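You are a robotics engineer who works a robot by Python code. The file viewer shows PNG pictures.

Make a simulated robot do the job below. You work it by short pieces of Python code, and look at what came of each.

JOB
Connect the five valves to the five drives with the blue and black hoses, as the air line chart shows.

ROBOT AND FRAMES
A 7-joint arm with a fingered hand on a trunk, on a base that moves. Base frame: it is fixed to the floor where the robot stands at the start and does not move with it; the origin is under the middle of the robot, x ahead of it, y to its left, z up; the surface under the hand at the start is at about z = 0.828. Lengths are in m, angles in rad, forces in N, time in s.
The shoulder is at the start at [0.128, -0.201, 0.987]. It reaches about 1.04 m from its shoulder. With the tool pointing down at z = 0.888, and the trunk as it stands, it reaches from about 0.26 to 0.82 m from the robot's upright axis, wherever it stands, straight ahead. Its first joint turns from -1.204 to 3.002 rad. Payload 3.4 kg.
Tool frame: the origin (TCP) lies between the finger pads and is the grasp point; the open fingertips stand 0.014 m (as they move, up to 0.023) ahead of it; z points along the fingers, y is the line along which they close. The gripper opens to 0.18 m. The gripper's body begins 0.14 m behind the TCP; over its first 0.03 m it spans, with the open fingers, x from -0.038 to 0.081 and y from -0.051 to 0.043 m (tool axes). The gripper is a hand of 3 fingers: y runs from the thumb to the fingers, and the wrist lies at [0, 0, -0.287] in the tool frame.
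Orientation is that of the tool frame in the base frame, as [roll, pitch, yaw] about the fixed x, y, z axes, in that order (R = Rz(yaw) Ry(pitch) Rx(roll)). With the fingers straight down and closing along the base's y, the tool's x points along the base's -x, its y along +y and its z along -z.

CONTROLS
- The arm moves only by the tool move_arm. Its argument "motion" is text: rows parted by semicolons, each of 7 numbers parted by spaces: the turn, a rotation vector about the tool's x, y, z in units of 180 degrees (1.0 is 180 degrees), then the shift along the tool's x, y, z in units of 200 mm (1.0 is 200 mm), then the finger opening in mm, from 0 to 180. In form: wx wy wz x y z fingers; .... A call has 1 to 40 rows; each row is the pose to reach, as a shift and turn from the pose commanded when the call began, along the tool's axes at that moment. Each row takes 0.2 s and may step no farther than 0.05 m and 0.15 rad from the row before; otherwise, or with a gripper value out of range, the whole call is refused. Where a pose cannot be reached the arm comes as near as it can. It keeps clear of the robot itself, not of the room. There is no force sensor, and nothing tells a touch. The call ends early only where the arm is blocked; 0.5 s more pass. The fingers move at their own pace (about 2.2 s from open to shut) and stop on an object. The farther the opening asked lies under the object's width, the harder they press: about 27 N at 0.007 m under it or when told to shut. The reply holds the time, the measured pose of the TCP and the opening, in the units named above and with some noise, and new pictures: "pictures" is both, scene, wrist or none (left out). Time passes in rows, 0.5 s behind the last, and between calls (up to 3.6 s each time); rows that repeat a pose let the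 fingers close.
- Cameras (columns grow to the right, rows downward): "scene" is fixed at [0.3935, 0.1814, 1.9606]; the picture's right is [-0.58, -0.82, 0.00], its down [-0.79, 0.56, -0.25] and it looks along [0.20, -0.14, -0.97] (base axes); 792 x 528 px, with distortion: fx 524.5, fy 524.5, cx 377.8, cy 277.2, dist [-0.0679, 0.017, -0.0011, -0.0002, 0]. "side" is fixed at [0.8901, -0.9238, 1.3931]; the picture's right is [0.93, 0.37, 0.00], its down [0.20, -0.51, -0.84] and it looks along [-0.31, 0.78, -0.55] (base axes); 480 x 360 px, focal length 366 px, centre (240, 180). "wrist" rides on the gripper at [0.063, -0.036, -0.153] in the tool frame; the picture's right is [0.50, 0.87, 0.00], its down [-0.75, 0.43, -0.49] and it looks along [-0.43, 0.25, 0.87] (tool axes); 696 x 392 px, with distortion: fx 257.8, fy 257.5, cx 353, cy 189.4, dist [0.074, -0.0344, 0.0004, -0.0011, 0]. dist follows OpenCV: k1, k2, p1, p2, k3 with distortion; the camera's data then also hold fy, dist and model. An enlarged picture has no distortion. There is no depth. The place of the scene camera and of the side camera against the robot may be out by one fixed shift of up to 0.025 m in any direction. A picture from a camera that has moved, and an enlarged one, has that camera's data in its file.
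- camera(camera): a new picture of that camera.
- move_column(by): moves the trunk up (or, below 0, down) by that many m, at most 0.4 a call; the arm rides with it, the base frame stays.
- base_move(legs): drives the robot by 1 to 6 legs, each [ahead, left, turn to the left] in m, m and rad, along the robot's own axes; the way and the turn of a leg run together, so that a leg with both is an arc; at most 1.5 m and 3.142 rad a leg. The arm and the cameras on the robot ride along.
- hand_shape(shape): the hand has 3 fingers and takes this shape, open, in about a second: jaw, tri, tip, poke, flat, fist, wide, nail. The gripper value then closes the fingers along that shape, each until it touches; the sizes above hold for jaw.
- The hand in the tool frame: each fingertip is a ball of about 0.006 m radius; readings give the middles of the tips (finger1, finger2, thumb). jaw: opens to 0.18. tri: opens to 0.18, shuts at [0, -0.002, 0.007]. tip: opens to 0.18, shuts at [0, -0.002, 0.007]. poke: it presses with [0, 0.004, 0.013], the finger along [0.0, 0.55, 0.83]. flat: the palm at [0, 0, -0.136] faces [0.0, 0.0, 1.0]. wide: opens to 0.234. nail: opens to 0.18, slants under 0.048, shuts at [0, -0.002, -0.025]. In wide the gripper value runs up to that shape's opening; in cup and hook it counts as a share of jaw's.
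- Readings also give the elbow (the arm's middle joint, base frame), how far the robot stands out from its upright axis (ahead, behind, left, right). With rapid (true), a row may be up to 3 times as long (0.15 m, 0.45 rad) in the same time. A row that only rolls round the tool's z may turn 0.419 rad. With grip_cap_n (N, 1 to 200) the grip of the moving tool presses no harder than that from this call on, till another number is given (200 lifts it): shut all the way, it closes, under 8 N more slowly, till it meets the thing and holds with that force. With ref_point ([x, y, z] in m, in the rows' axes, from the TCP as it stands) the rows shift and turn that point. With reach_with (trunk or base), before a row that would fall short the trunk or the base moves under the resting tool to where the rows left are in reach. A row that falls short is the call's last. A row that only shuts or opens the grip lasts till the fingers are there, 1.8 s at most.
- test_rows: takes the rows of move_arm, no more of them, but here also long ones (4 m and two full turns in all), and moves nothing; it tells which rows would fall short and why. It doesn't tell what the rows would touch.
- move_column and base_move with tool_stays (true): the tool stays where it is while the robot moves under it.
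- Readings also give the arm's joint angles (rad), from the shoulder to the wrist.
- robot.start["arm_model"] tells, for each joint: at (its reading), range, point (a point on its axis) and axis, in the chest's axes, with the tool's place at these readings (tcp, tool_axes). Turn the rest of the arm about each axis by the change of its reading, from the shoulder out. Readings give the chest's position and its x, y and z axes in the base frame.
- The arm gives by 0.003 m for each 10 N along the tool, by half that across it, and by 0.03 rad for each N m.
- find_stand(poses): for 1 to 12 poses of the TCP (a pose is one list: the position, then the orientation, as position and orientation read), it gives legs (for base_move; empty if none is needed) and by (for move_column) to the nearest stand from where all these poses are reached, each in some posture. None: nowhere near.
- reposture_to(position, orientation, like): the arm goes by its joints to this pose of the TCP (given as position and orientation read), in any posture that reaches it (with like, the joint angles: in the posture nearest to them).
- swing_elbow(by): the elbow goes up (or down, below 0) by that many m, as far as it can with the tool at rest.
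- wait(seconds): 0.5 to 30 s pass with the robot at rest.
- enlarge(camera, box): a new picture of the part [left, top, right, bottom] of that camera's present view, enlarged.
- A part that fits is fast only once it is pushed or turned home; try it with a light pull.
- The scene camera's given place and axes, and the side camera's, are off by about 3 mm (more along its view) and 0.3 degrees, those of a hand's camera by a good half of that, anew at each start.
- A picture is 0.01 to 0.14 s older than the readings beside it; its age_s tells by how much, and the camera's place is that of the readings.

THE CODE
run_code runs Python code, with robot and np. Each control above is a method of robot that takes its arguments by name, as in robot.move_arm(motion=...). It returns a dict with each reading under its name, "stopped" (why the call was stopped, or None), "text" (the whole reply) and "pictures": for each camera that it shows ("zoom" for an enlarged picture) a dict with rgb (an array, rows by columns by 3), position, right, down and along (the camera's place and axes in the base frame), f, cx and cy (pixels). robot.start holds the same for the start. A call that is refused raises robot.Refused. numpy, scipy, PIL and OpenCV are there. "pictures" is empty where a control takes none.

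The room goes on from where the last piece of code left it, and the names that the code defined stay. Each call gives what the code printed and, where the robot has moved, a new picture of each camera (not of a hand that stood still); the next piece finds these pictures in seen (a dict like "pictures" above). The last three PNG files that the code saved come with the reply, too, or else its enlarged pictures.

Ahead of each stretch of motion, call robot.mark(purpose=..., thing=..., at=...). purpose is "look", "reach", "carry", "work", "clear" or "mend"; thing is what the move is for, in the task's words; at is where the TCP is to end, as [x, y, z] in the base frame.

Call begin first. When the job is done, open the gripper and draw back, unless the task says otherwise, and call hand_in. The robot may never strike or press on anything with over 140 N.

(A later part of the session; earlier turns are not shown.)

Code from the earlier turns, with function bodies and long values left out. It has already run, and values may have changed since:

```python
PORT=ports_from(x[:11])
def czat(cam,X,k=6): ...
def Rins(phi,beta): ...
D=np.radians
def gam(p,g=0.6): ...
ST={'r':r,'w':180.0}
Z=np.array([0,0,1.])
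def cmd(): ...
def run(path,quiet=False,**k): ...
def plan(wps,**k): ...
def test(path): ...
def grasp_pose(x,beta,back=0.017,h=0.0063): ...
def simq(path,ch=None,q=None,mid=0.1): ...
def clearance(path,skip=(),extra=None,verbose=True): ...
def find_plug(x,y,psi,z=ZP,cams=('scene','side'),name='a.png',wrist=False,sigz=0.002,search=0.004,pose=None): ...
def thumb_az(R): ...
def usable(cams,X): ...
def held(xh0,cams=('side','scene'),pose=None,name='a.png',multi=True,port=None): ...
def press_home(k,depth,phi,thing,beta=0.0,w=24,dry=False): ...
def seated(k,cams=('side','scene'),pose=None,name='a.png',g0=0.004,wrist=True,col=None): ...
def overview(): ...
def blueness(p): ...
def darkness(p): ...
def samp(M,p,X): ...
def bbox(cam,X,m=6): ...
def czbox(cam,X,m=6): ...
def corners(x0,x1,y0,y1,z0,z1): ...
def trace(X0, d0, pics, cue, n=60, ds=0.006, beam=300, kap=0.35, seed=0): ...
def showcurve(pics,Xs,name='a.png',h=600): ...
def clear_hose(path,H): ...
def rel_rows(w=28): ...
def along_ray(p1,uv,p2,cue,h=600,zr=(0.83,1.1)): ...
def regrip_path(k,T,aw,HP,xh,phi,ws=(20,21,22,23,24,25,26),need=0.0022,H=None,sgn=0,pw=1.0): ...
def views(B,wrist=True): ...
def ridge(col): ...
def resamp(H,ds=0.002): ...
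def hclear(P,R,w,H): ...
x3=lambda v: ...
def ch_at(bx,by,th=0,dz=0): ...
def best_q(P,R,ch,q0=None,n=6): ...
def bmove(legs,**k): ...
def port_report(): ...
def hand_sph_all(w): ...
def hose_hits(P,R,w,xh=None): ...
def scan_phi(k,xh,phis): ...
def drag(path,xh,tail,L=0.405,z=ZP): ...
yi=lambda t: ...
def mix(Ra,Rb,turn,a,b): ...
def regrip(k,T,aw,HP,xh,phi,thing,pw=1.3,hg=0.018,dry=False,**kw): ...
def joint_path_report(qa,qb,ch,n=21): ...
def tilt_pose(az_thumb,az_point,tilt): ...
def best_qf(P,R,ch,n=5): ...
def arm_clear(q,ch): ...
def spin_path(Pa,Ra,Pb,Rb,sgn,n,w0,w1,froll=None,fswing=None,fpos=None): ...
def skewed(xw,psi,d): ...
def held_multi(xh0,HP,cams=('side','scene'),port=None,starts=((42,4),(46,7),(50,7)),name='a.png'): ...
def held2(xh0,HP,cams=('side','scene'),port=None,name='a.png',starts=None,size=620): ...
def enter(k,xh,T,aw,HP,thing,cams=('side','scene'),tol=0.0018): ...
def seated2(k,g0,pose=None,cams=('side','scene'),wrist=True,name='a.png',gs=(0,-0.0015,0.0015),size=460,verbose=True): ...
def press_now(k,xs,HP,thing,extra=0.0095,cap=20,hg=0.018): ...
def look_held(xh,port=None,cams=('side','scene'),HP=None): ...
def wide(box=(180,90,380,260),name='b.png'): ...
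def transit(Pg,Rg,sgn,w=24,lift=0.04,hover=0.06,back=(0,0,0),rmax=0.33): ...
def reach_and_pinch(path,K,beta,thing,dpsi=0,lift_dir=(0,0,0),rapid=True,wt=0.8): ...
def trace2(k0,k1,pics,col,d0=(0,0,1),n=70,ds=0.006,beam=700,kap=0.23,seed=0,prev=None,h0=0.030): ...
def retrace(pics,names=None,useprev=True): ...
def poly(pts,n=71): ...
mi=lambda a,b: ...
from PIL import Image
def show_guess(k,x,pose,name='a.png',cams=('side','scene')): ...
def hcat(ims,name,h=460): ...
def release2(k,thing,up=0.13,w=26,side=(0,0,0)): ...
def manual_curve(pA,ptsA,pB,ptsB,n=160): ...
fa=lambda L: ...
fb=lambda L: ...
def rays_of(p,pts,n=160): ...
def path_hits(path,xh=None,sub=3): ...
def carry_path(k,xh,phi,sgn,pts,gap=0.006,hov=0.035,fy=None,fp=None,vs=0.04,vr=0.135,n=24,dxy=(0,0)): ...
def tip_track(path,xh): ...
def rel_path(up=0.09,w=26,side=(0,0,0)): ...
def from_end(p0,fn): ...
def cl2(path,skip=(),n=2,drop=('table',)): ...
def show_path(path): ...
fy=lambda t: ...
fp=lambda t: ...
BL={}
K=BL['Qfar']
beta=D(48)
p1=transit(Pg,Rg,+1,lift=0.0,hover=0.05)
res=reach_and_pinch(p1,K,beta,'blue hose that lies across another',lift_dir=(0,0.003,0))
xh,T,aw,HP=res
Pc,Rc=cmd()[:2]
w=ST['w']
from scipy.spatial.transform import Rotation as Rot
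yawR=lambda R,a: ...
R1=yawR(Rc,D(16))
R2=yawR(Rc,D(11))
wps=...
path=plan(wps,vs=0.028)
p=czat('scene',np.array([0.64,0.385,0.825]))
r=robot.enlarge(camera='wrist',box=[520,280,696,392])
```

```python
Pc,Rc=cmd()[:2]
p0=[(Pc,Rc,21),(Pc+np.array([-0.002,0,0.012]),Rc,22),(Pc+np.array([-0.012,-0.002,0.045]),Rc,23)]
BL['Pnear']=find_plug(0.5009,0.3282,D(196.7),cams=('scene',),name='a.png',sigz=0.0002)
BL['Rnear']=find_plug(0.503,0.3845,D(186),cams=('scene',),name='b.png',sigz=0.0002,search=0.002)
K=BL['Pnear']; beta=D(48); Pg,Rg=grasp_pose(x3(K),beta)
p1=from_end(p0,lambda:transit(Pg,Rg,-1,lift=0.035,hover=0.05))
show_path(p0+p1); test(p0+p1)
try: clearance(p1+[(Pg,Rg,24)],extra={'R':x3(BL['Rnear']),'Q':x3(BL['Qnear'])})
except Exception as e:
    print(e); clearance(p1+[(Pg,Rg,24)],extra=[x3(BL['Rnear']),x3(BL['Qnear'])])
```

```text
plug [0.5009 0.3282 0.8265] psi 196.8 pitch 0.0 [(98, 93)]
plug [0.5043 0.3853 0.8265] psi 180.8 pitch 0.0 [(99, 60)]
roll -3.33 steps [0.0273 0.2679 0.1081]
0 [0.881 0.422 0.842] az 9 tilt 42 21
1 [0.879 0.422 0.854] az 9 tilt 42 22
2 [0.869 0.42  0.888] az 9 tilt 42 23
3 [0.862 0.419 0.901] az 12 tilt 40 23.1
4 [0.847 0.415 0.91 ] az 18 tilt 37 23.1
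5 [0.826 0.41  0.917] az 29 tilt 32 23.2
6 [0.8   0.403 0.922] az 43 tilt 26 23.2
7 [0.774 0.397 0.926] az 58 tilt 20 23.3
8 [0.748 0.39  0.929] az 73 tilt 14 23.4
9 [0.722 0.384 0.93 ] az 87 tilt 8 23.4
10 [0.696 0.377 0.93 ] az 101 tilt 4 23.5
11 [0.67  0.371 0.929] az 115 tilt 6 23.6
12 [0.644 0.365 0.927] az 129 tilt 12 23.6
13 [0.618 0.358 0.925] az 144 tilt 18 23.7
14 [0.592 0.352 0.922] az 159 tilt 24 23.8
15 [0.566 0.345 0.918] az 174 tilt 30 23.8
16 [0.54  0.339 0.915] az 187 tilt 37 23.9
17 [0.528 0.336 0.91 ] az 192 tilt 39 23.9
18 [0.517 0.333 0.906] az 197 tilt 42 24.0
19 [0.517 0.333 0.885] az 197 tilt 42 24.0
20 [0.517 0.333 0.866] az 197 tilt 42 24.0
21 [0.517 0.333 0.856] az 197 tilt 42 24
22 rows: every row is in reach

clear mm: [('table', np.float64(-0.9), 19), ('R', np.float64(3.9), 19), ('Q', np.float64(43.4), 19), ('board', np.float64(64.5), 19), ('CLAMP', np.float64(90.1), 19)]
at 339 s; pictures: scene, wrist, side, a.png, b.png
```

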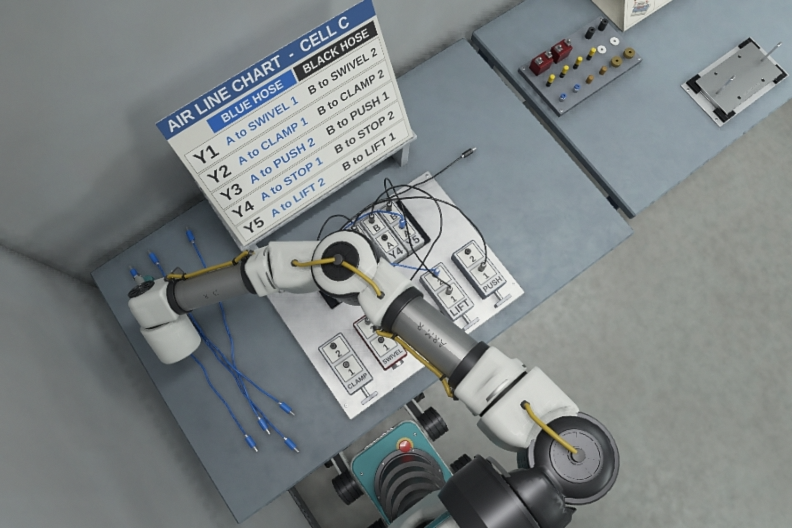

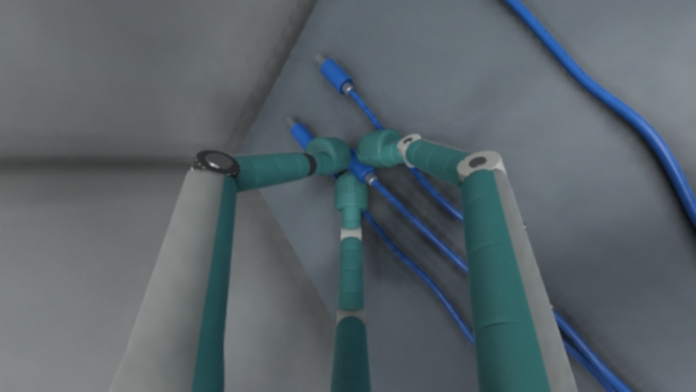

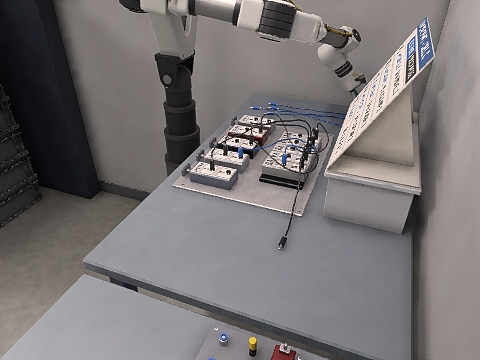

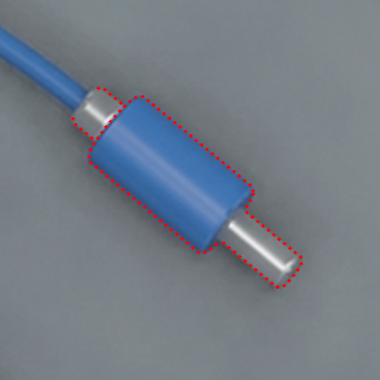

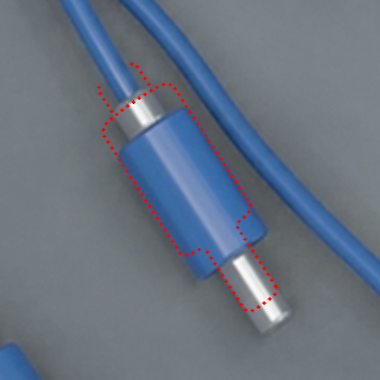

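```python
beta=D(50); Pg,Rg=grasp_pose(x3(K),beta)
p1=from_end(p0,lambda:transit(Pg,Rg,-1,lift=0.035,hover=0.05))
print(cl2([(Pg,Rg,24)]), clearance([(Pg,Rg,24)],extra={'R':[0.4995,0.385,D(184)]},verbose=False)[:2])
robot.mark(purpose='clear',thing='end of the blue hose that lay across another',at=list(map(float,p0[-1][0])))
run(p0,grip_cap_n=5)
res=reach_and_pinch(p1,K,beta,'blue hose for Y1 A to SWIVEL 1',lift_dir=(0.002,-0.003,0))
xh,T,aw,HP=res; print(xh,T,aw)
```

```text
roll -3.32 steps [0.0274 0.2667 0.1056]
[('board', 65), ('CLAMP', 90)] [('table', (np.float64(-0.0008891570779201389), 0)), ('R', (np.float64(0.006973546435062309), 0))]
t 341.0 pos [0.8684, 0.4202, 0.888] ori [-2.409, 0.002, -1.412] w 0.0226 stopped None
 tips [[0.0146, 0.0094, 0.0069], [-0.0144, 0.0093, 0.0078], [-0.0003, -0.018, 0.0074]] 
 q [1.504, -0.052, -1.799, 1.155, -2.304, 1.054, 1.351] elbow [0.5776, 0.0711, 1.2318] chest [0.1787, 0.2156, 1.2722]
 err mm [-0.6 -0.3  0.5] cam [ 0.5 -0.3 -0.4] rad [0.0019 0.0008 0.0024]
t 345.3 pos [0.5153, 0.3303, 0.8554] ori [-2.442, 0.005, 1.86] w 0.0244 stopped None
 tips [[0.0155, 0.0089, 0.0067], [-0.0144, 0.0093, 0.0078], [0.0004, -0.0195, 0.0077]] 
 q [1.316, -0.026, -1.777, 1.04, -1.215, 1.754, -2.335] elbow [0.5627, 0.0625, 1.1585] chest [0.1791, 0.216, 1.2689]
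 err mm [-0.4 -2.3 -0.5] cam [ 0.3 -1.6 -1.6] rad [-0.0052 -0.     -0.0039]
plug [0.5005 0.3282 0.8265] psi 196.8 pitch -0.0 [(70, 57)]
wrist - fixed [-0.3809  0.0684] 0.022126377755887265
t 347.0 pos [0.5032, 0.3307, 0.8368] ori [-2.447, -0.004, 1.869] w 0.0123 stopped None
 tips [[0.0119, 0.006, 0.0074], [-0.0121, 0.0053, 0.0066], [-0.0004, -0.014, 0.0083]] 
 q [1.288, -0.021, -1.787, 1.065, -1.237, 1.721, -2.332] elbow [0.5602, 0.057, 1.1465] chest [0.1789, 0.2159, 1.2689]
 err mm [-0.2  1.6  1.4] cam [-0.1  1.   1.7] rad [ 0.0049 -0.0022  0.0049]
span 0.024
t 348.4 pos [0.5052, 0.3266, 0.8629] ori [-2.447, -0.004, 1.867] w 0.0113 stopped None
 tips [[0.0103, 0.0043, 0.0073], [-0.0104, 0.0047, 0.0074], [0.0004, -0.0066, 0.0057]] 
 q [1.321, -0.002, -1.765, 1.107, -1.218, 1.745, -2.306] elbow [0.5657, 0.0523, 1.1608] chest [0.179, 0.2159, 1.2689]
 err mm [-0.2  0.5  1.8] cam [1.5 0.3 2.2] rad [ 0.0049 -0.0022  0.0029]
in hand M [0.9 5.6 7.9] beta 39.2 side -3.4 back 15.6 shift [-0.8  0.9 -0. ] ['side', 'scene'] [(27, 24), (58, 37), (24, 11)] 
 tip [0.4795 0.3174 0.8475] axis [-0.9203 -0.3418 -0.1904]
[ 0.0009  0.0056  0.0079  0.6845 -0.0591  0.0156] [0.4795 0.3174 0.8475] [-0.9203 -0.3418 -0.1904]
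at 348 s; pictures: scene, wrist, side, c.png, a.png
```

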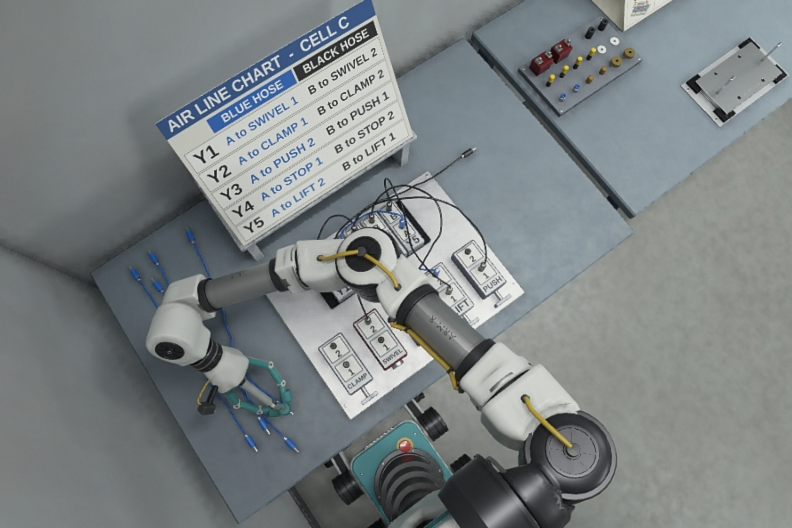

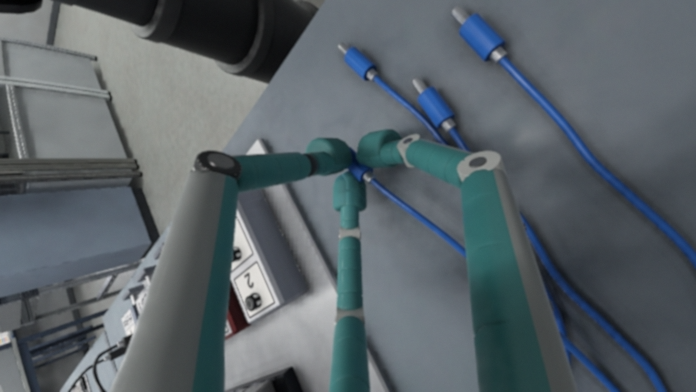

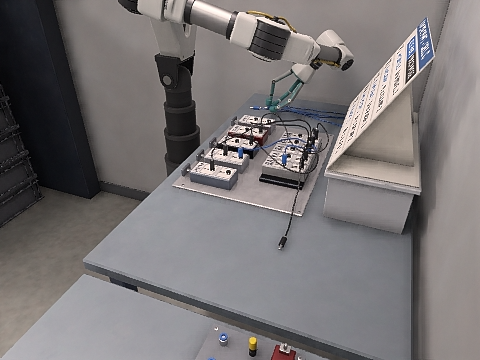

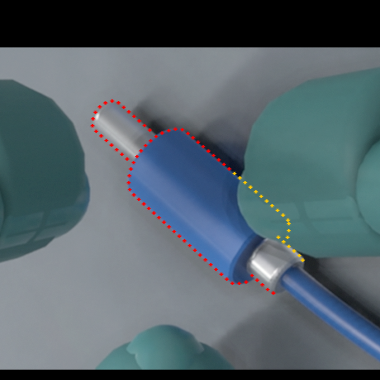

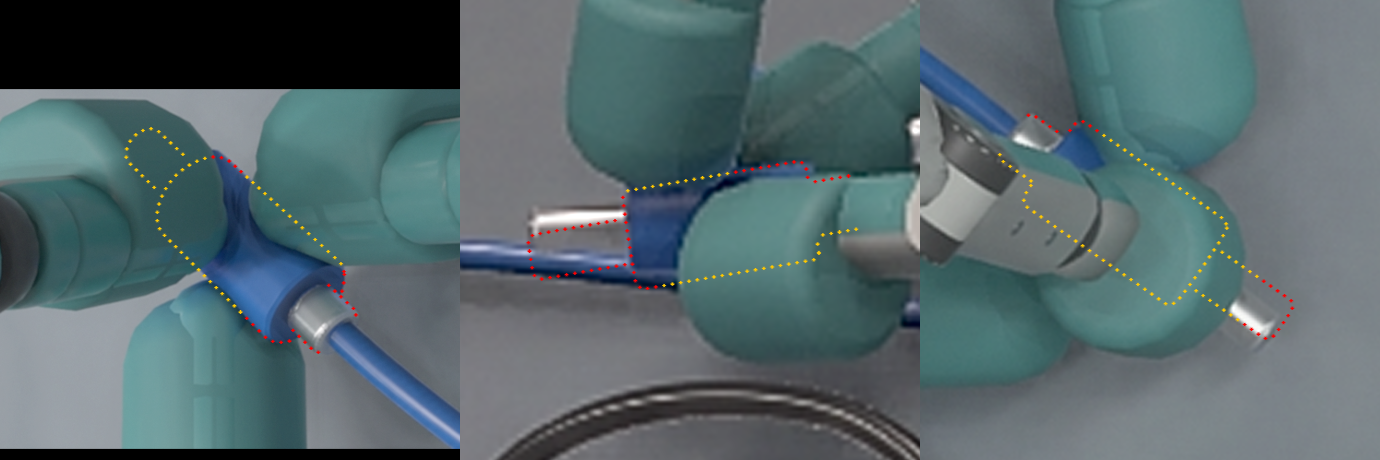

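```python
x0=np.array([0.001,0.006,0.0075,D(48),0.0,0.0155])
r2=held2(x0,HP,cams=('side','scene'),starts=((48,6),(45,6),(51,6)),size=460)
print(r2[:3])
```

```text
Traceback (most recent call last):
  File "code243", line 2, in <module>
    r2=held2(x0,HP,cams=('side','scene'),starts=((48,6),(45,6),(51,6)),size=460)
  File "code160", line 9, in held2
    for i in range(starts or 10):
             ~~~~~^^^^^^^^^^^^^^
TypeError: 'tuple' object cannot be interpreted as an integer
at 348 s; pictures: 1502_zoom.png, 1503_zoom.png, 1504_zoom.png
```

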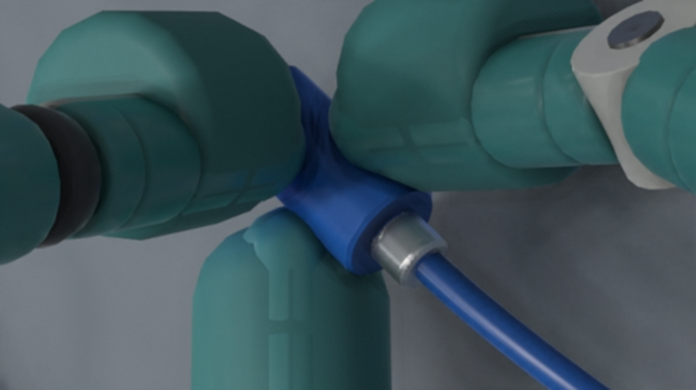

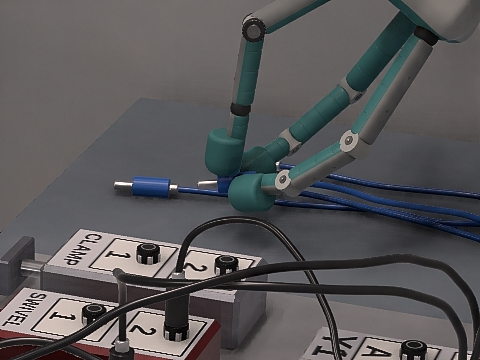

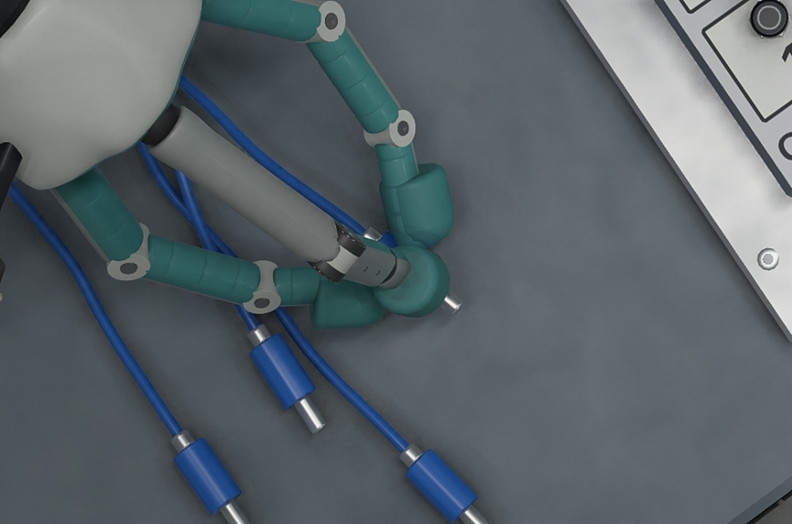

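```python
r2=held2(x0,HP,cams=('side','scene'),starts=12,size=460)
print(r2[:3])
```

```text
67 [0.7 6.4 7.9] beta 46.1 side -0.6 back 16.6 [0.2 1.8 0.2] [(27, 25), (52, 33), (26, 18)] [0.4784 0.3188 0.85  ] [-0.951 -0.301 -0.071]
67 [1.  5.8 7.6] beta 45.5 side -0.8 back 16.1 [-0.1  0.9 -0.2] [(29, 27), (58, 34), (27, 17)] [0.4785 0.3188 0.8507] [-0.949 -0.303 -0.082]
66 [0.9 5.9 7.6] beta 45.6 side -0.8 back 16.1 [-0.1  1.  -0.2] [(29, 27), (56, 32), (27, 18)] [0.4785 0.3188 0.8507] [-0.95  -0.303 -0.08 ]
(array([ 0.0007,  0.0064,  0.0079,  0.8051, -0.0104,  0.0166]), array([0.4784, 0.3188, 0.85  ]), array([-0.951 , -0.3008, -0.0711]))
at 348 s; pictures: a.png
```

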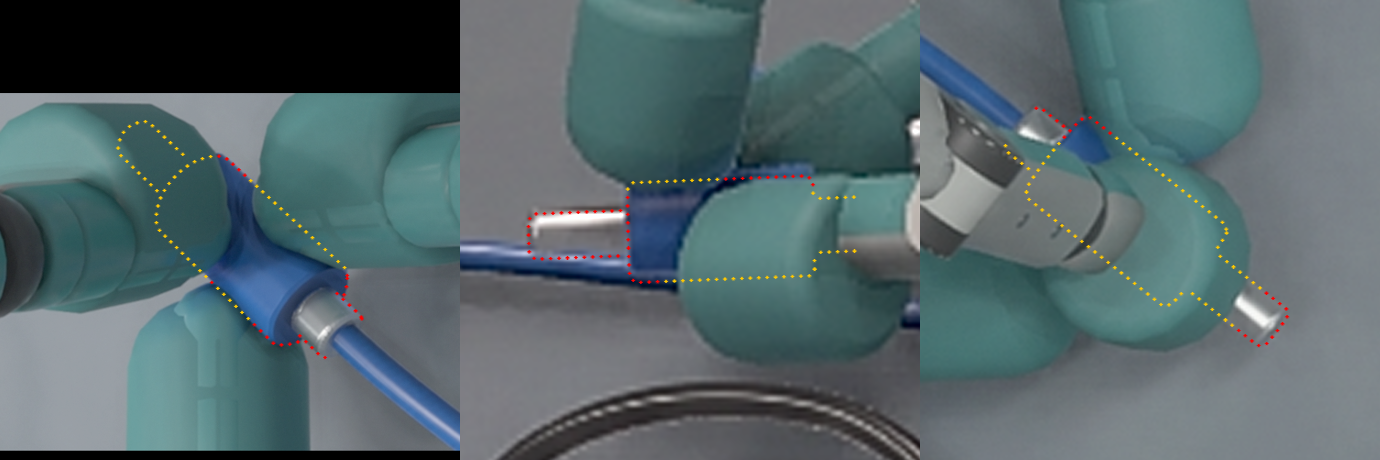

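```python
xh=np.array([0.0009,0.006,0.0077,D(45.8),D(-0.7),0.0162])
scan_phi('Y1A',xh,[160,170,180,190,200,210,220,235])
```

```text
160 [('Y2A', 26), ('Y1B', 31)] slant {} hover {} upright {} q 0.27
170 [('SWIVEL2', 17), ('Y2A', 26)] slant {} hover {} upright {} q 0.19
180 [('SWIVEL2', 9), ('Y2A', 26)] slant {'k1': (-5, 'thp')} hover {'k1': (-4, 'thp')} upright {} q 0.13
190 [('SWIVEL2', 16), ('Y2A', 26)] slant {} hover {'k1': (1, 'thp')} upright {} q 0.12
200 [('Y2A', 27), ('Y1B', 31)] slant {} hover {'k1': (3, 'thm')} upright {} q 0.17
210 [('Y2A', 27), ('Y2B', 28)] slant {} hover {'k1': (-3, 'thm')} upright {} q 0.26
220 [('Y2A', 22), ('Y2B', 23)] slant {'k1': (3, 'thm')} hover {'k1': (-8, 'thm')} upright {} q 0.33
235 [('Y2A', 14), ('Y2B', 19)] slant {'k1': (-8, 'thm')} hover {'k1': (1, 'thm')} upright {'k1': (1, 'f2m')} q -2.44
at 348 s; pictures: none, as the robot has not moved
```

```python
k='Y1A'; thing='blue hose plug into Y1 A'
fy=lambda t:t
fp=lambda t:np.interp(t,[0,0.05,0.97,1],[0,0,1,1])
path,Pi,Ri=carry_path(k,xh,D(200),0,[(0.52,0.305,0.905),(0.57,0.235,0.96),(0.635,0.135,0.975)],hov=0.045,fy=fy,fp=fp,n=24,vs=0.04)
show_path(path); path_hits(path,xh); clearance(path,skip=(k,)); test(path)
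print(drag(path,xh,(0.932,0.395)))
pu=[(np.array(PORT[k])+Z*0.03,Rins(D(195),0.0),23)]
print(simq(path+plan and path)[-1] if False else '')
```

```text
turn 4 steps [[0.0163 0.0316 0.0315]
 [0.0261 0.0972 0.0971]
 [0.0259 0.1262 0.1261]
 [0.0253 0.1215 0.1214]
 [0.0271 0.1282 0.1281]
 [0.0261 0.1282 0.1281]
 [0.0241 0.1215 0.1214]
 [0.0261 0.1282 0.1281]
 [0.0267 0.1282 0.1281]
 [0.0252 0.1215 0.1214]
 [0.0261 0.1282 0.1281]
 [0.026  0.1245 0.1244]
 [0.0249 0.0854 0.0854]
 [0.027  0.0265 0.0264]
 [0.0163 0.0017 0.0017]]
0 [0.51  0.32  0.876] az 197 tilt 38 9.0
1 [0.518 0.309 0.898] az 197 tilt 33 9.0
2 [0.528 0.294 0.917] az 198 tilt 25 9.0
3 [0.539 0.279 0.933] az 198 tilt 18 9.0
4 [0.552 0.26  0.947] az 198 tilt 11 9.0
5 [0.566 0.24  0.957] az 198 tilt 4 9.0
6 [0.58  0.221 0.963] az 199 tilt 3 9.0
7 [0.594 0.2   0.968] az 199 tilt 11 9.0
8 [0.608 0.177 0.972] az 199 tilt 18 9.0
9 [0.622 0.156 0.974] az 200 tilt 25 9.0
10 [0.635 0.134 0.974] az 200 tilt 32 9.0
11 [0.649 0.112 0.969] az 200 tilt 39 9.0
12 [0.659 0.094 0.956] az 201 tilt 44 9.0
13 [0.664 0.086 0.931] az 201 tilt 46 9.0
14 [0.664 0.085 0.915] az 201 tilt 46 9
hose hits: [(np.float64(13.7), {'k1': (-1, 'thm')}), (np.float64(14.0), {'k1': (-8, 'thm')}), (np.float64(14.3), {'k1': (-5, 'thm')}), (np.float64(14.7), {'k1': (0, 'thm')})]
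clear mm: [('valves', np.float64(26.4), 14), ('Y1B', np.float64(34.0), 14), ('Y2A', np.float64(37.1), 14), ('SWIVEL2', np.float64(37.2), 14), ('Y2B', np.float64(40.9), 14)]
15 rows: every row is in reach

(array([0.9206, 0.3857]), np.float64(48.74828757127766))
at 348 s; pictures: scene, wrist, side
```

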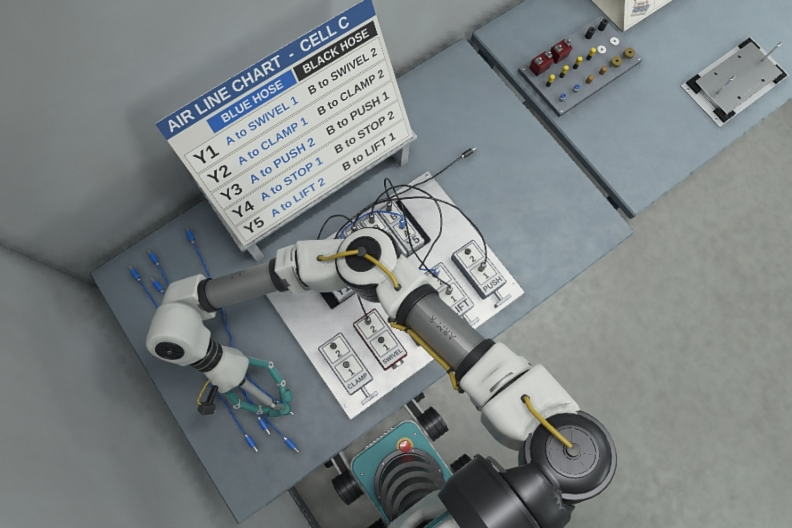

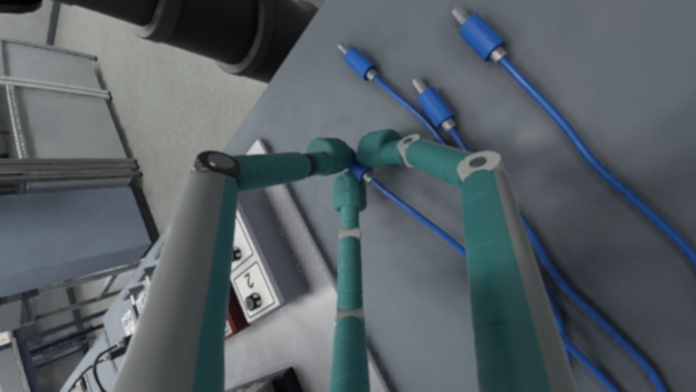

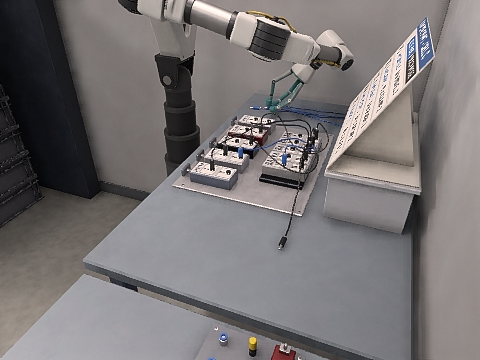

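```python
path,Pi,Ri=carry_path(k,xh,D(190),0,[(0.52,0.305,0.91),(0.57,0.235,0.975),(0.635,0.135,1.0)],hov=0.06,fy=fy,fp=fp,n=24,vs=0.04)
path_hits(path,xh); clearance(path,skip=(k,)); test(path)
print(drag(path,xh,(0.932,0.395)))
Pc,Rc=Pi,Ri
pu=from_end(path,lambda:plan([(np.array(PORT[k])+Z*0.031,Rins(D(192),np.pi/2*0),23)]))
print(thumb_az(pu[-1][1]),pu[-1][1]); test(path+pu)
```

```text
turn -6 steps [[0.0179 0.0343 0.0341]
 [0.0273 0.0995 0.0992]
 [0.0269 0.1265 0.1263]
 [0.0291 0.135  0.1347]
 [0.0281 0.1282 0.128 ]
 [0.0271 0.1282 0.128 ]
 [0.0266 0.1282 0.128 ]
 [0.0289 0.135  0.1347]
 [0.028  0.1282 0.128 ]
 [0.0273 0.1282 0.128 ]
 [0.0261 0.128  0.1278]
 [0.0282 0.125  0.1248]
 [0.0292 0.0658 0.0656]
 [0.0313 0.0114 0.0114]
 [0.0179 0.0004 0.0004]]
hose hits: [(np.float64(13.7), {'k1': (1, 'thm')}), (np.float64(14.0), {'k1': (-8, 'thm')}), (np.float64(14.3), {'k1': (-3, 'thm')}), (np.float64(14.7), {'k1': (0, 'thp')}), (np.float64(15.0), {'k1': (2, 'thp')})]
clear mm: [('SWIVEL2', np.float64(25.5), 14), ('valves', np.float64(26.4), 14), ('Y1B', np.float64(35.8), 14), ('Y2A', np.float64(38.9), 14), ('table', np.float64(42.9), 0)]
15 rows: every row is in reach

(array([0.9122, 0.3807]), np.float64(47.43226748649295))
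3.351032163829113 [[-0.2079  0.9781  0.    ]
 [ 0.9781  0.2079  0.    ]
 [ 0.     -0.     -1.    ]]
23 rows: every row is in reach
at 348 s; pictures: scene, wrist, side
```

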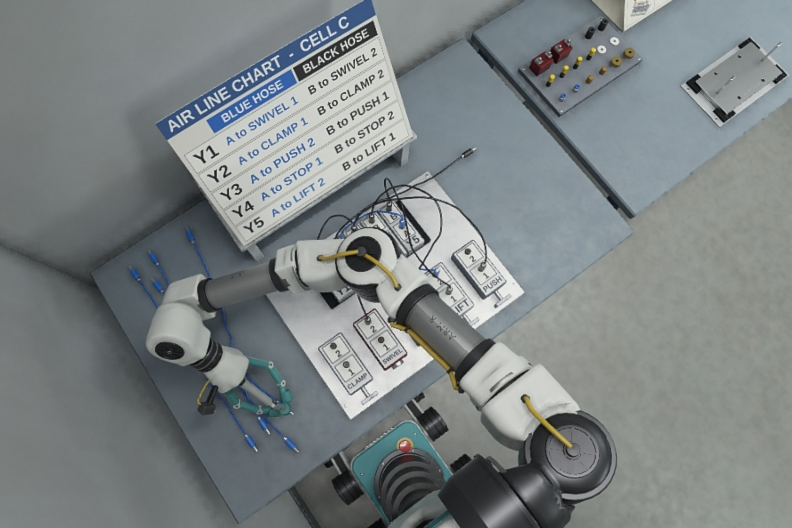

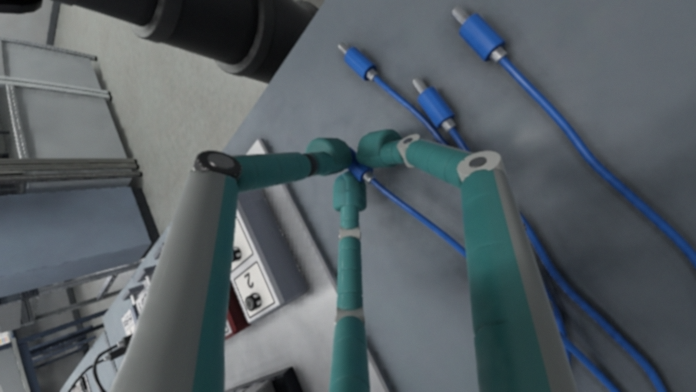

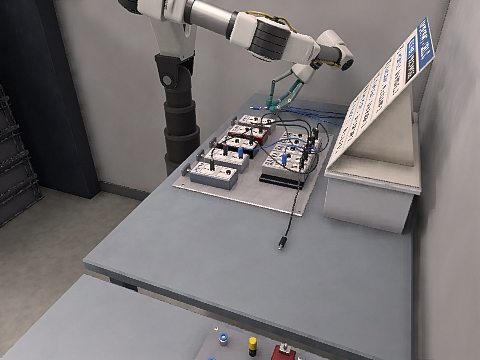

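```python
path,Pi,Ri=carry_path(k,xh,D(168),0,[(0.52,0.305,0.91),(0.57,0.235,0.975),(0.635,0.14,1.0)],hov=0.06,fy=fy,fp=fp,n=24,vs=0.04)
path_hits(path,xh); clearance(path,skip=(k,)); test(path)
print(drag(path,xh,(0.932,0.395)))
```

```text
turn -28 steps [[0.0174 0.0405 0.0356]
 [0.0275 0.1083 0.1033]
 [0.0268 0.1337 0.1291]
 [0.0276 0.135  0.13  ]
 [0.0281 0.135  0.1296]
 [0.0272 0.135  0.1293]
 [0.0266 0.135  0.1292]
 [0.0275 0.135  0.1293]
 [0.028  0.135  0.1296]
 [0.0273 0.135  0.1301]
 [0.0248 0.1281 0.1241]
 [0.0267 0.1288 0.125 ]
 [0.0297 0.0807 0.0773]
 [0.033  0.0161 0.015 ]
 [0.0188 0.0006 0.0005]]
hose hits: []
clear mm: [('valves', np.float64(26.4), 14), ('SWIVEL2', np.float64(28.6), 14), ('Y1B', np.float64(35.7), 14), ('Y2A', np.float64(40.2), 14), ('table', np.float64(42.4), 0)]
15 rows: every row is in reach

(array([0.9127, 0.3811]), np.float64(47.08032757578686))
at 348 s; pictures: scene, wrist, side
```

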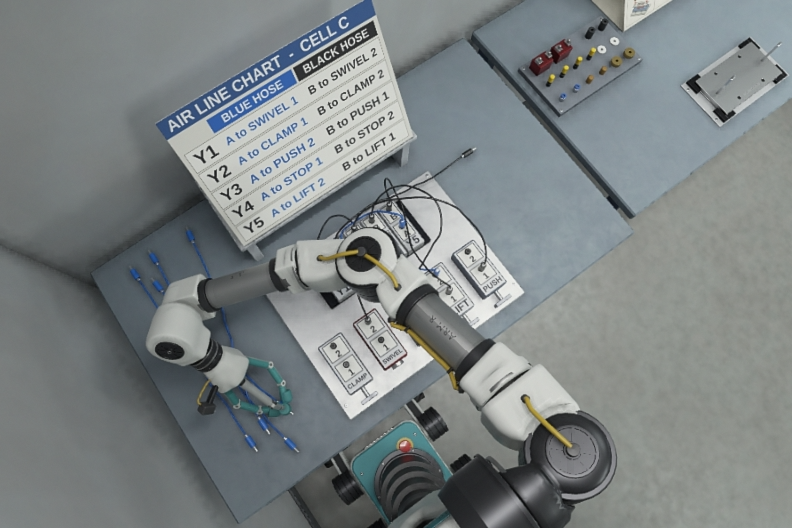

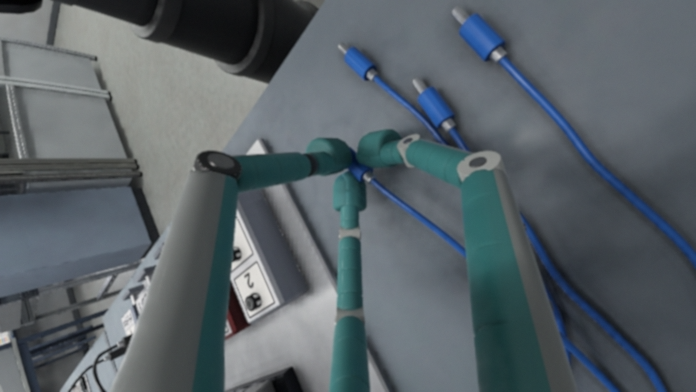

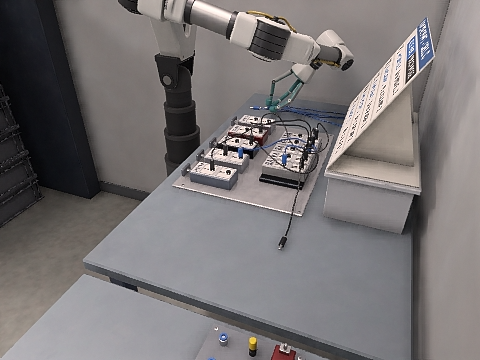

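```python
robot.mark(purpose='carry',thing=thing,at=list(map(float,Pi)))
run(path)
xh,T,aw,HP=look_held(xh,k); print(T-PORT[k],aw)
wide()
```

```text
t 352.0 pos [0.664, 0.092, 0.9132] ori [2.346, -0.013, 1.385] w 0.011 stopped None
 tips [[0.0106, 0.0051, 0.0072], [-0.0099, 0.0054, 0.0069], [0.0006, -0.0075, 0.0061]] 
 q [1.621, 0.648, -1.953, 2.328, -2.56, 1.6, -1.134] elbow [0.5247, -0.1929, 1.267] chest [0.1793, 0.2129, 1.2678]
 err mm [ 0.6  1.6 -1.5] cam [-0.7  1.1  0.8] rad [0.0015 0.0036 0.0111]
rings [('Y2A', [-1.3, 2.9]), ('Y4A', [-1.6, 4.7])] 
 corr [-0.5 -1.   1.7] [-0.0014  0.     -0.0003] res 0.3
in hand M [1.1 6.9 7.7] beta 47.3 side -1.4 back 17.3 shift [-0.6 -0.5  1.4] ['side', 'scene'] [(29, 25), (58, 40), (18, 11)] 
 tip [0.6729 0.0901 0.8843] axis [-0.0308 -0.0078 -0.9995]
79 [0.9 7.3 8.1] beta 44.8 side -1.4 back 17.5 [-0.5 -0.8  0.7] [(30, 27), (57, 48), (15, 9)] [0.6743 0.0897 0.8842] [ 0.012 -0.016 -1.   ]
74 [0.9 7.2 8.1] beta 44.5 side -1.6 back 17.4 [-0.5 -0.8  0.7] [(30, 26), (57, 41), (19, 14)] [0.6744 0.0897 0.8843] [ 0.016 -0.019 -1.   ]
64 [1.1 6.7 7.8] beta 44.3 side -1.7 back 17.0 [-0.5  0.4  0. ] [(30, 26), (56, 35), (20, 13)] [0.6742 0.0898 0.8853] [ 0.019 -0.021 -1.   ]
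[0.0013 0.0003 0.0058] [ 0.0118 -0.0159 -0.9998]
at 353 s; pictures: scene, wrist, side, a.png, b.png
```

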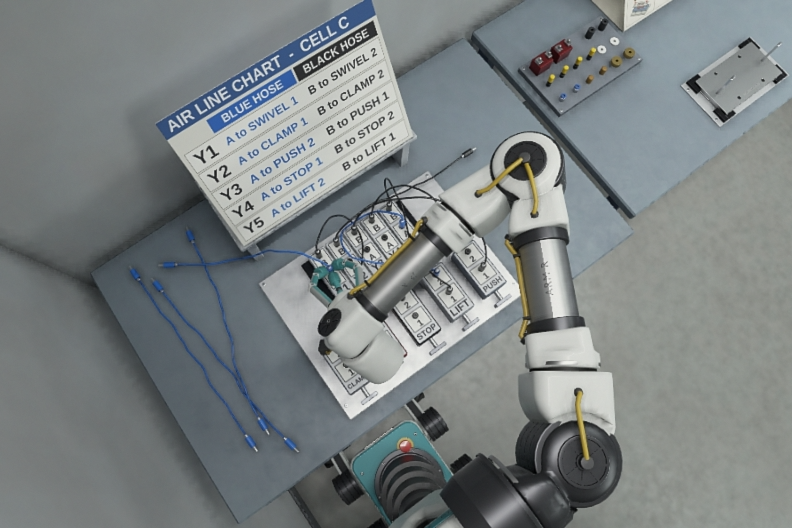

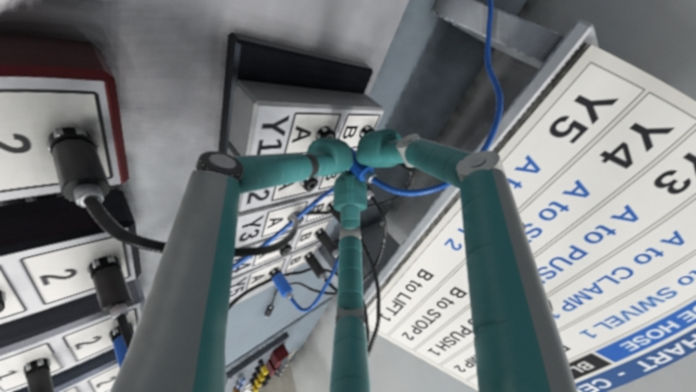

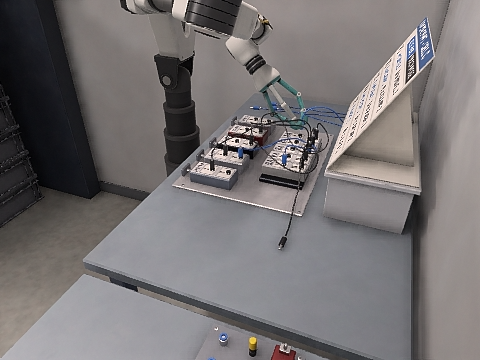

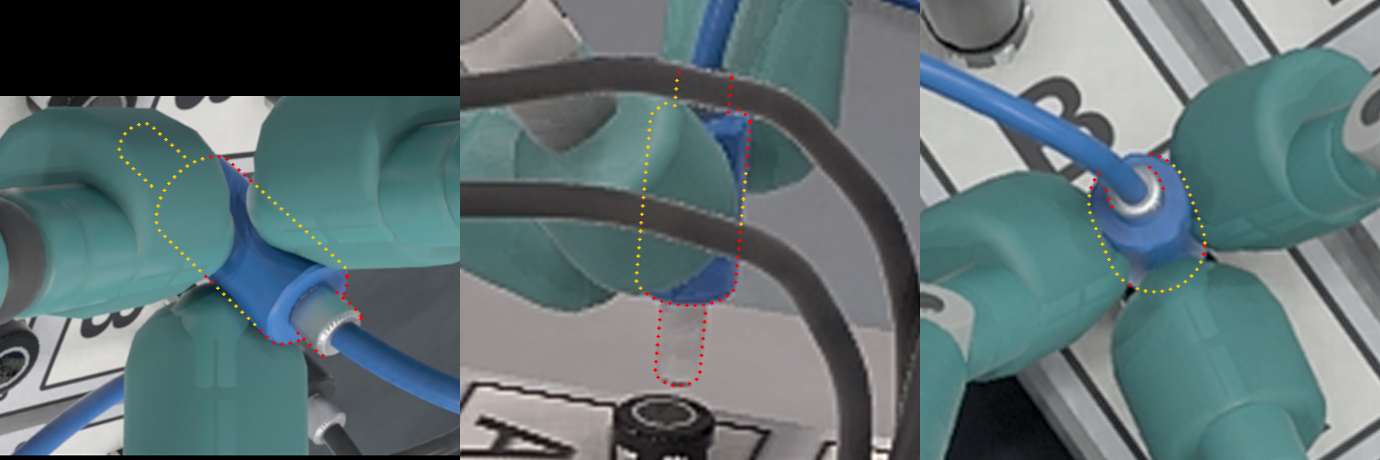

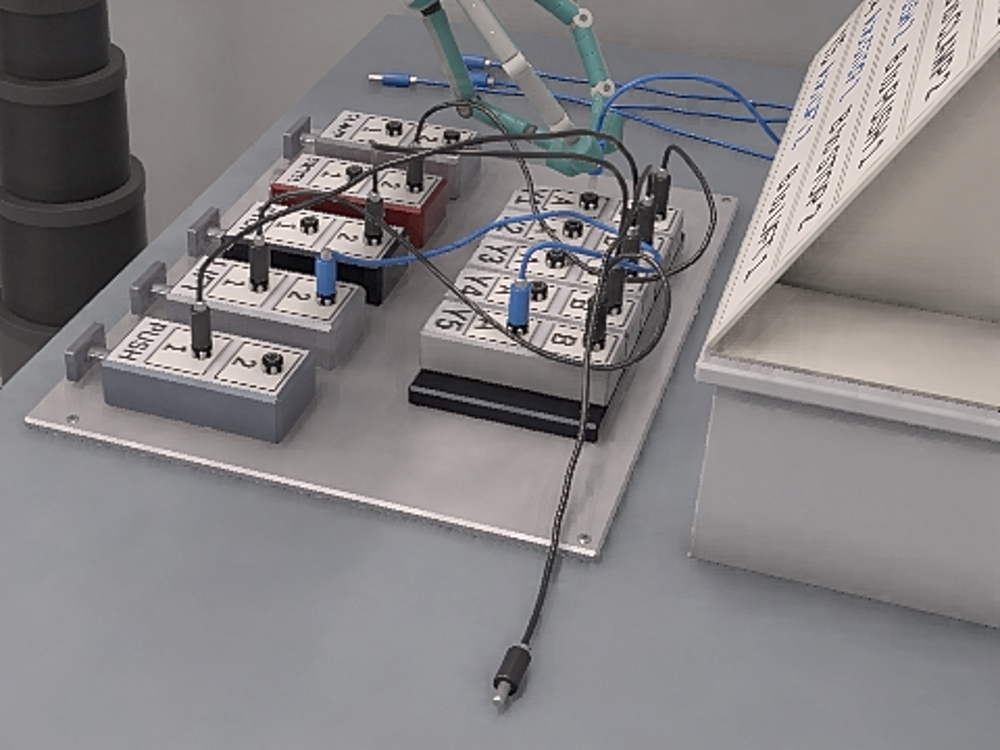

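```python
ok,xh,T,aw,HP=enter(k,xh,T,aw,HP,thing,cams=('side','scene'))
print(ok,T-PORT[k],aw)
```

```text
t 354.9 pos [0.6612, 0.0906, 0.8987] ori [2.344, -0.015, 1.376] w 0.0082 stopped None
 tips [[0.0087, 0.0059, 0.0078], [-0.0088, 0.0039, 0.0085], [-0.0004, -0.0114, 0.0069]] 
 q [1.587, 0.637, -1.972, 2.313, -2.601, 1.602, -1.112] elbow [0.5244, -0.186, 1.2552] chest [0.1788, 0.213, 1.2681]
 err mm [ 0.3  0.3 -0.2] cam [ 1.9  1.2 -0.4] rad [0.0031 0.0012 0.0021]
rings [('Y2A', [-0.0, 1.1]), ('Y4A', [-0.3, 1.7])] 
 corr [-0.4 -0.6  0.4] [-0.0007  0.      0.0002] res 0.2
in hand M [0.4 6.7 8.8] beta 44.9 side -0.5 back 18.0 shift [-0.1  0.1  0.3] ['side', 'scene'] [(21, 5), (24, 7), (12, 7)] 
 tip [0.6731 0.089  0.8664] axis [ 0.0148  0.0029 -0.9999]
24 [0.5 7.7 8.6] beta 43.5 side -2.8 back 17.8 [-0.6 -0.1 -0.1] [(28, 8), (31, 16), (22, 13)] [0.6739 0.0874 0.8674] [ 0.032 -0.041 -0.999]
20 [0.2 7.7 8.6] beta 44.0 side -4.0 back 17.7 [-0.3 -0.2 -0.1] [(28, 9), (31, 12), (23, 13)] [0.6734 0.0867 0.8676] [ 0.018 -0.06  -0.998]
16 [0.4 6.5 8.3] beta 46.5 side -0.7 back 17.9 [-0.1  0.6 -0.4] [(21, 5), (20, 9), (17, 12)] [0.6717 0.0892 0.8671] [-0.012  0.005 -1.   ]
after push [  0.8842  -1.981  -10.9867] off [ 0.7585  0.3512 -0.1483]
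False [ 0.0009 -0.002  -0.011 ] [ 0.0316 -0.0411 -0.9987]
at 355 s; pictures: scene, wrist, side, b.png
```

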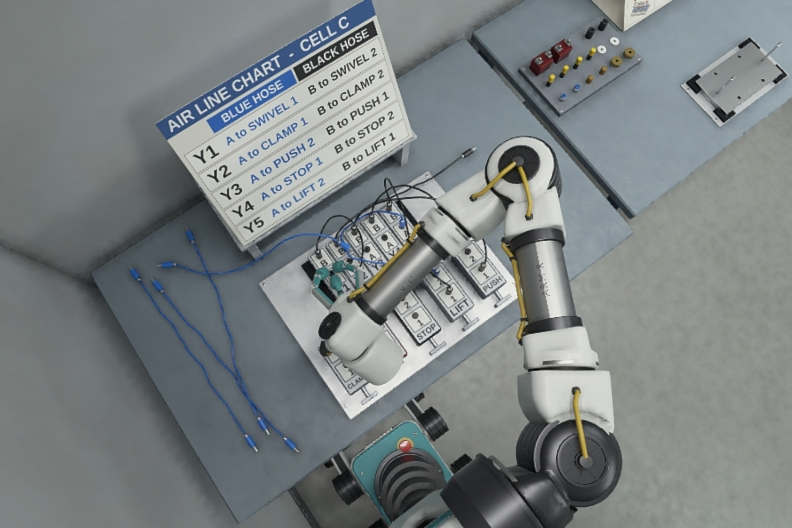

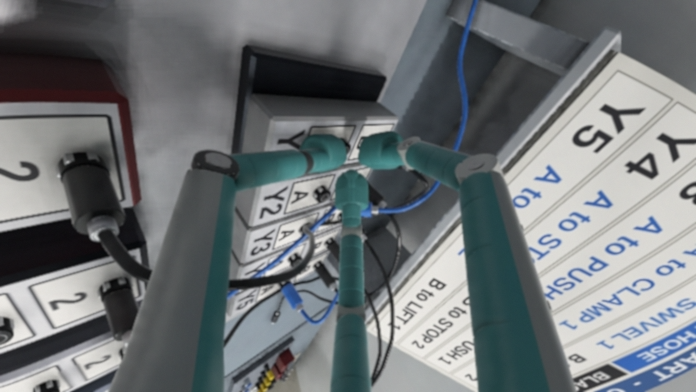

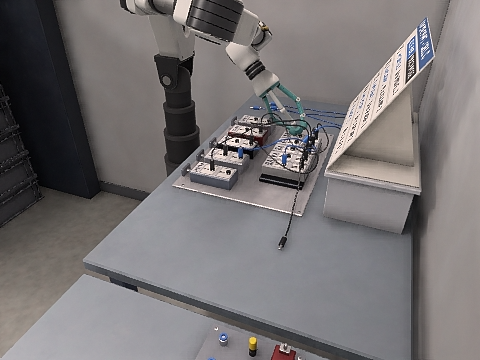

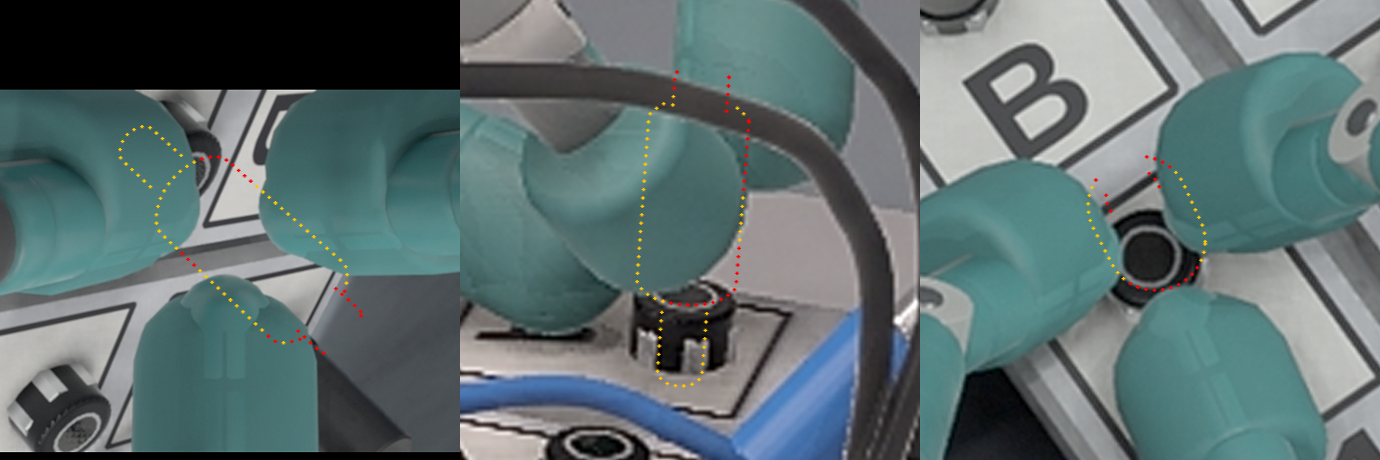

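```python
Vv=views(corners(0.66,0.76,-0.02,0.12,0.87,0.94),wrist=False)
for i,p in enumerate(Vv): Image.fromarray(gam(p,0.7)).resize((p['rgb'].shape[1]*3//2,p['rgb'].shape[0]*3//2),Image.BICUBIC).save('v%d.png'%i)
wide((230,95,350,185))
```

```text
at 355 s; pictures: v0.png, v1.png, b.png
```

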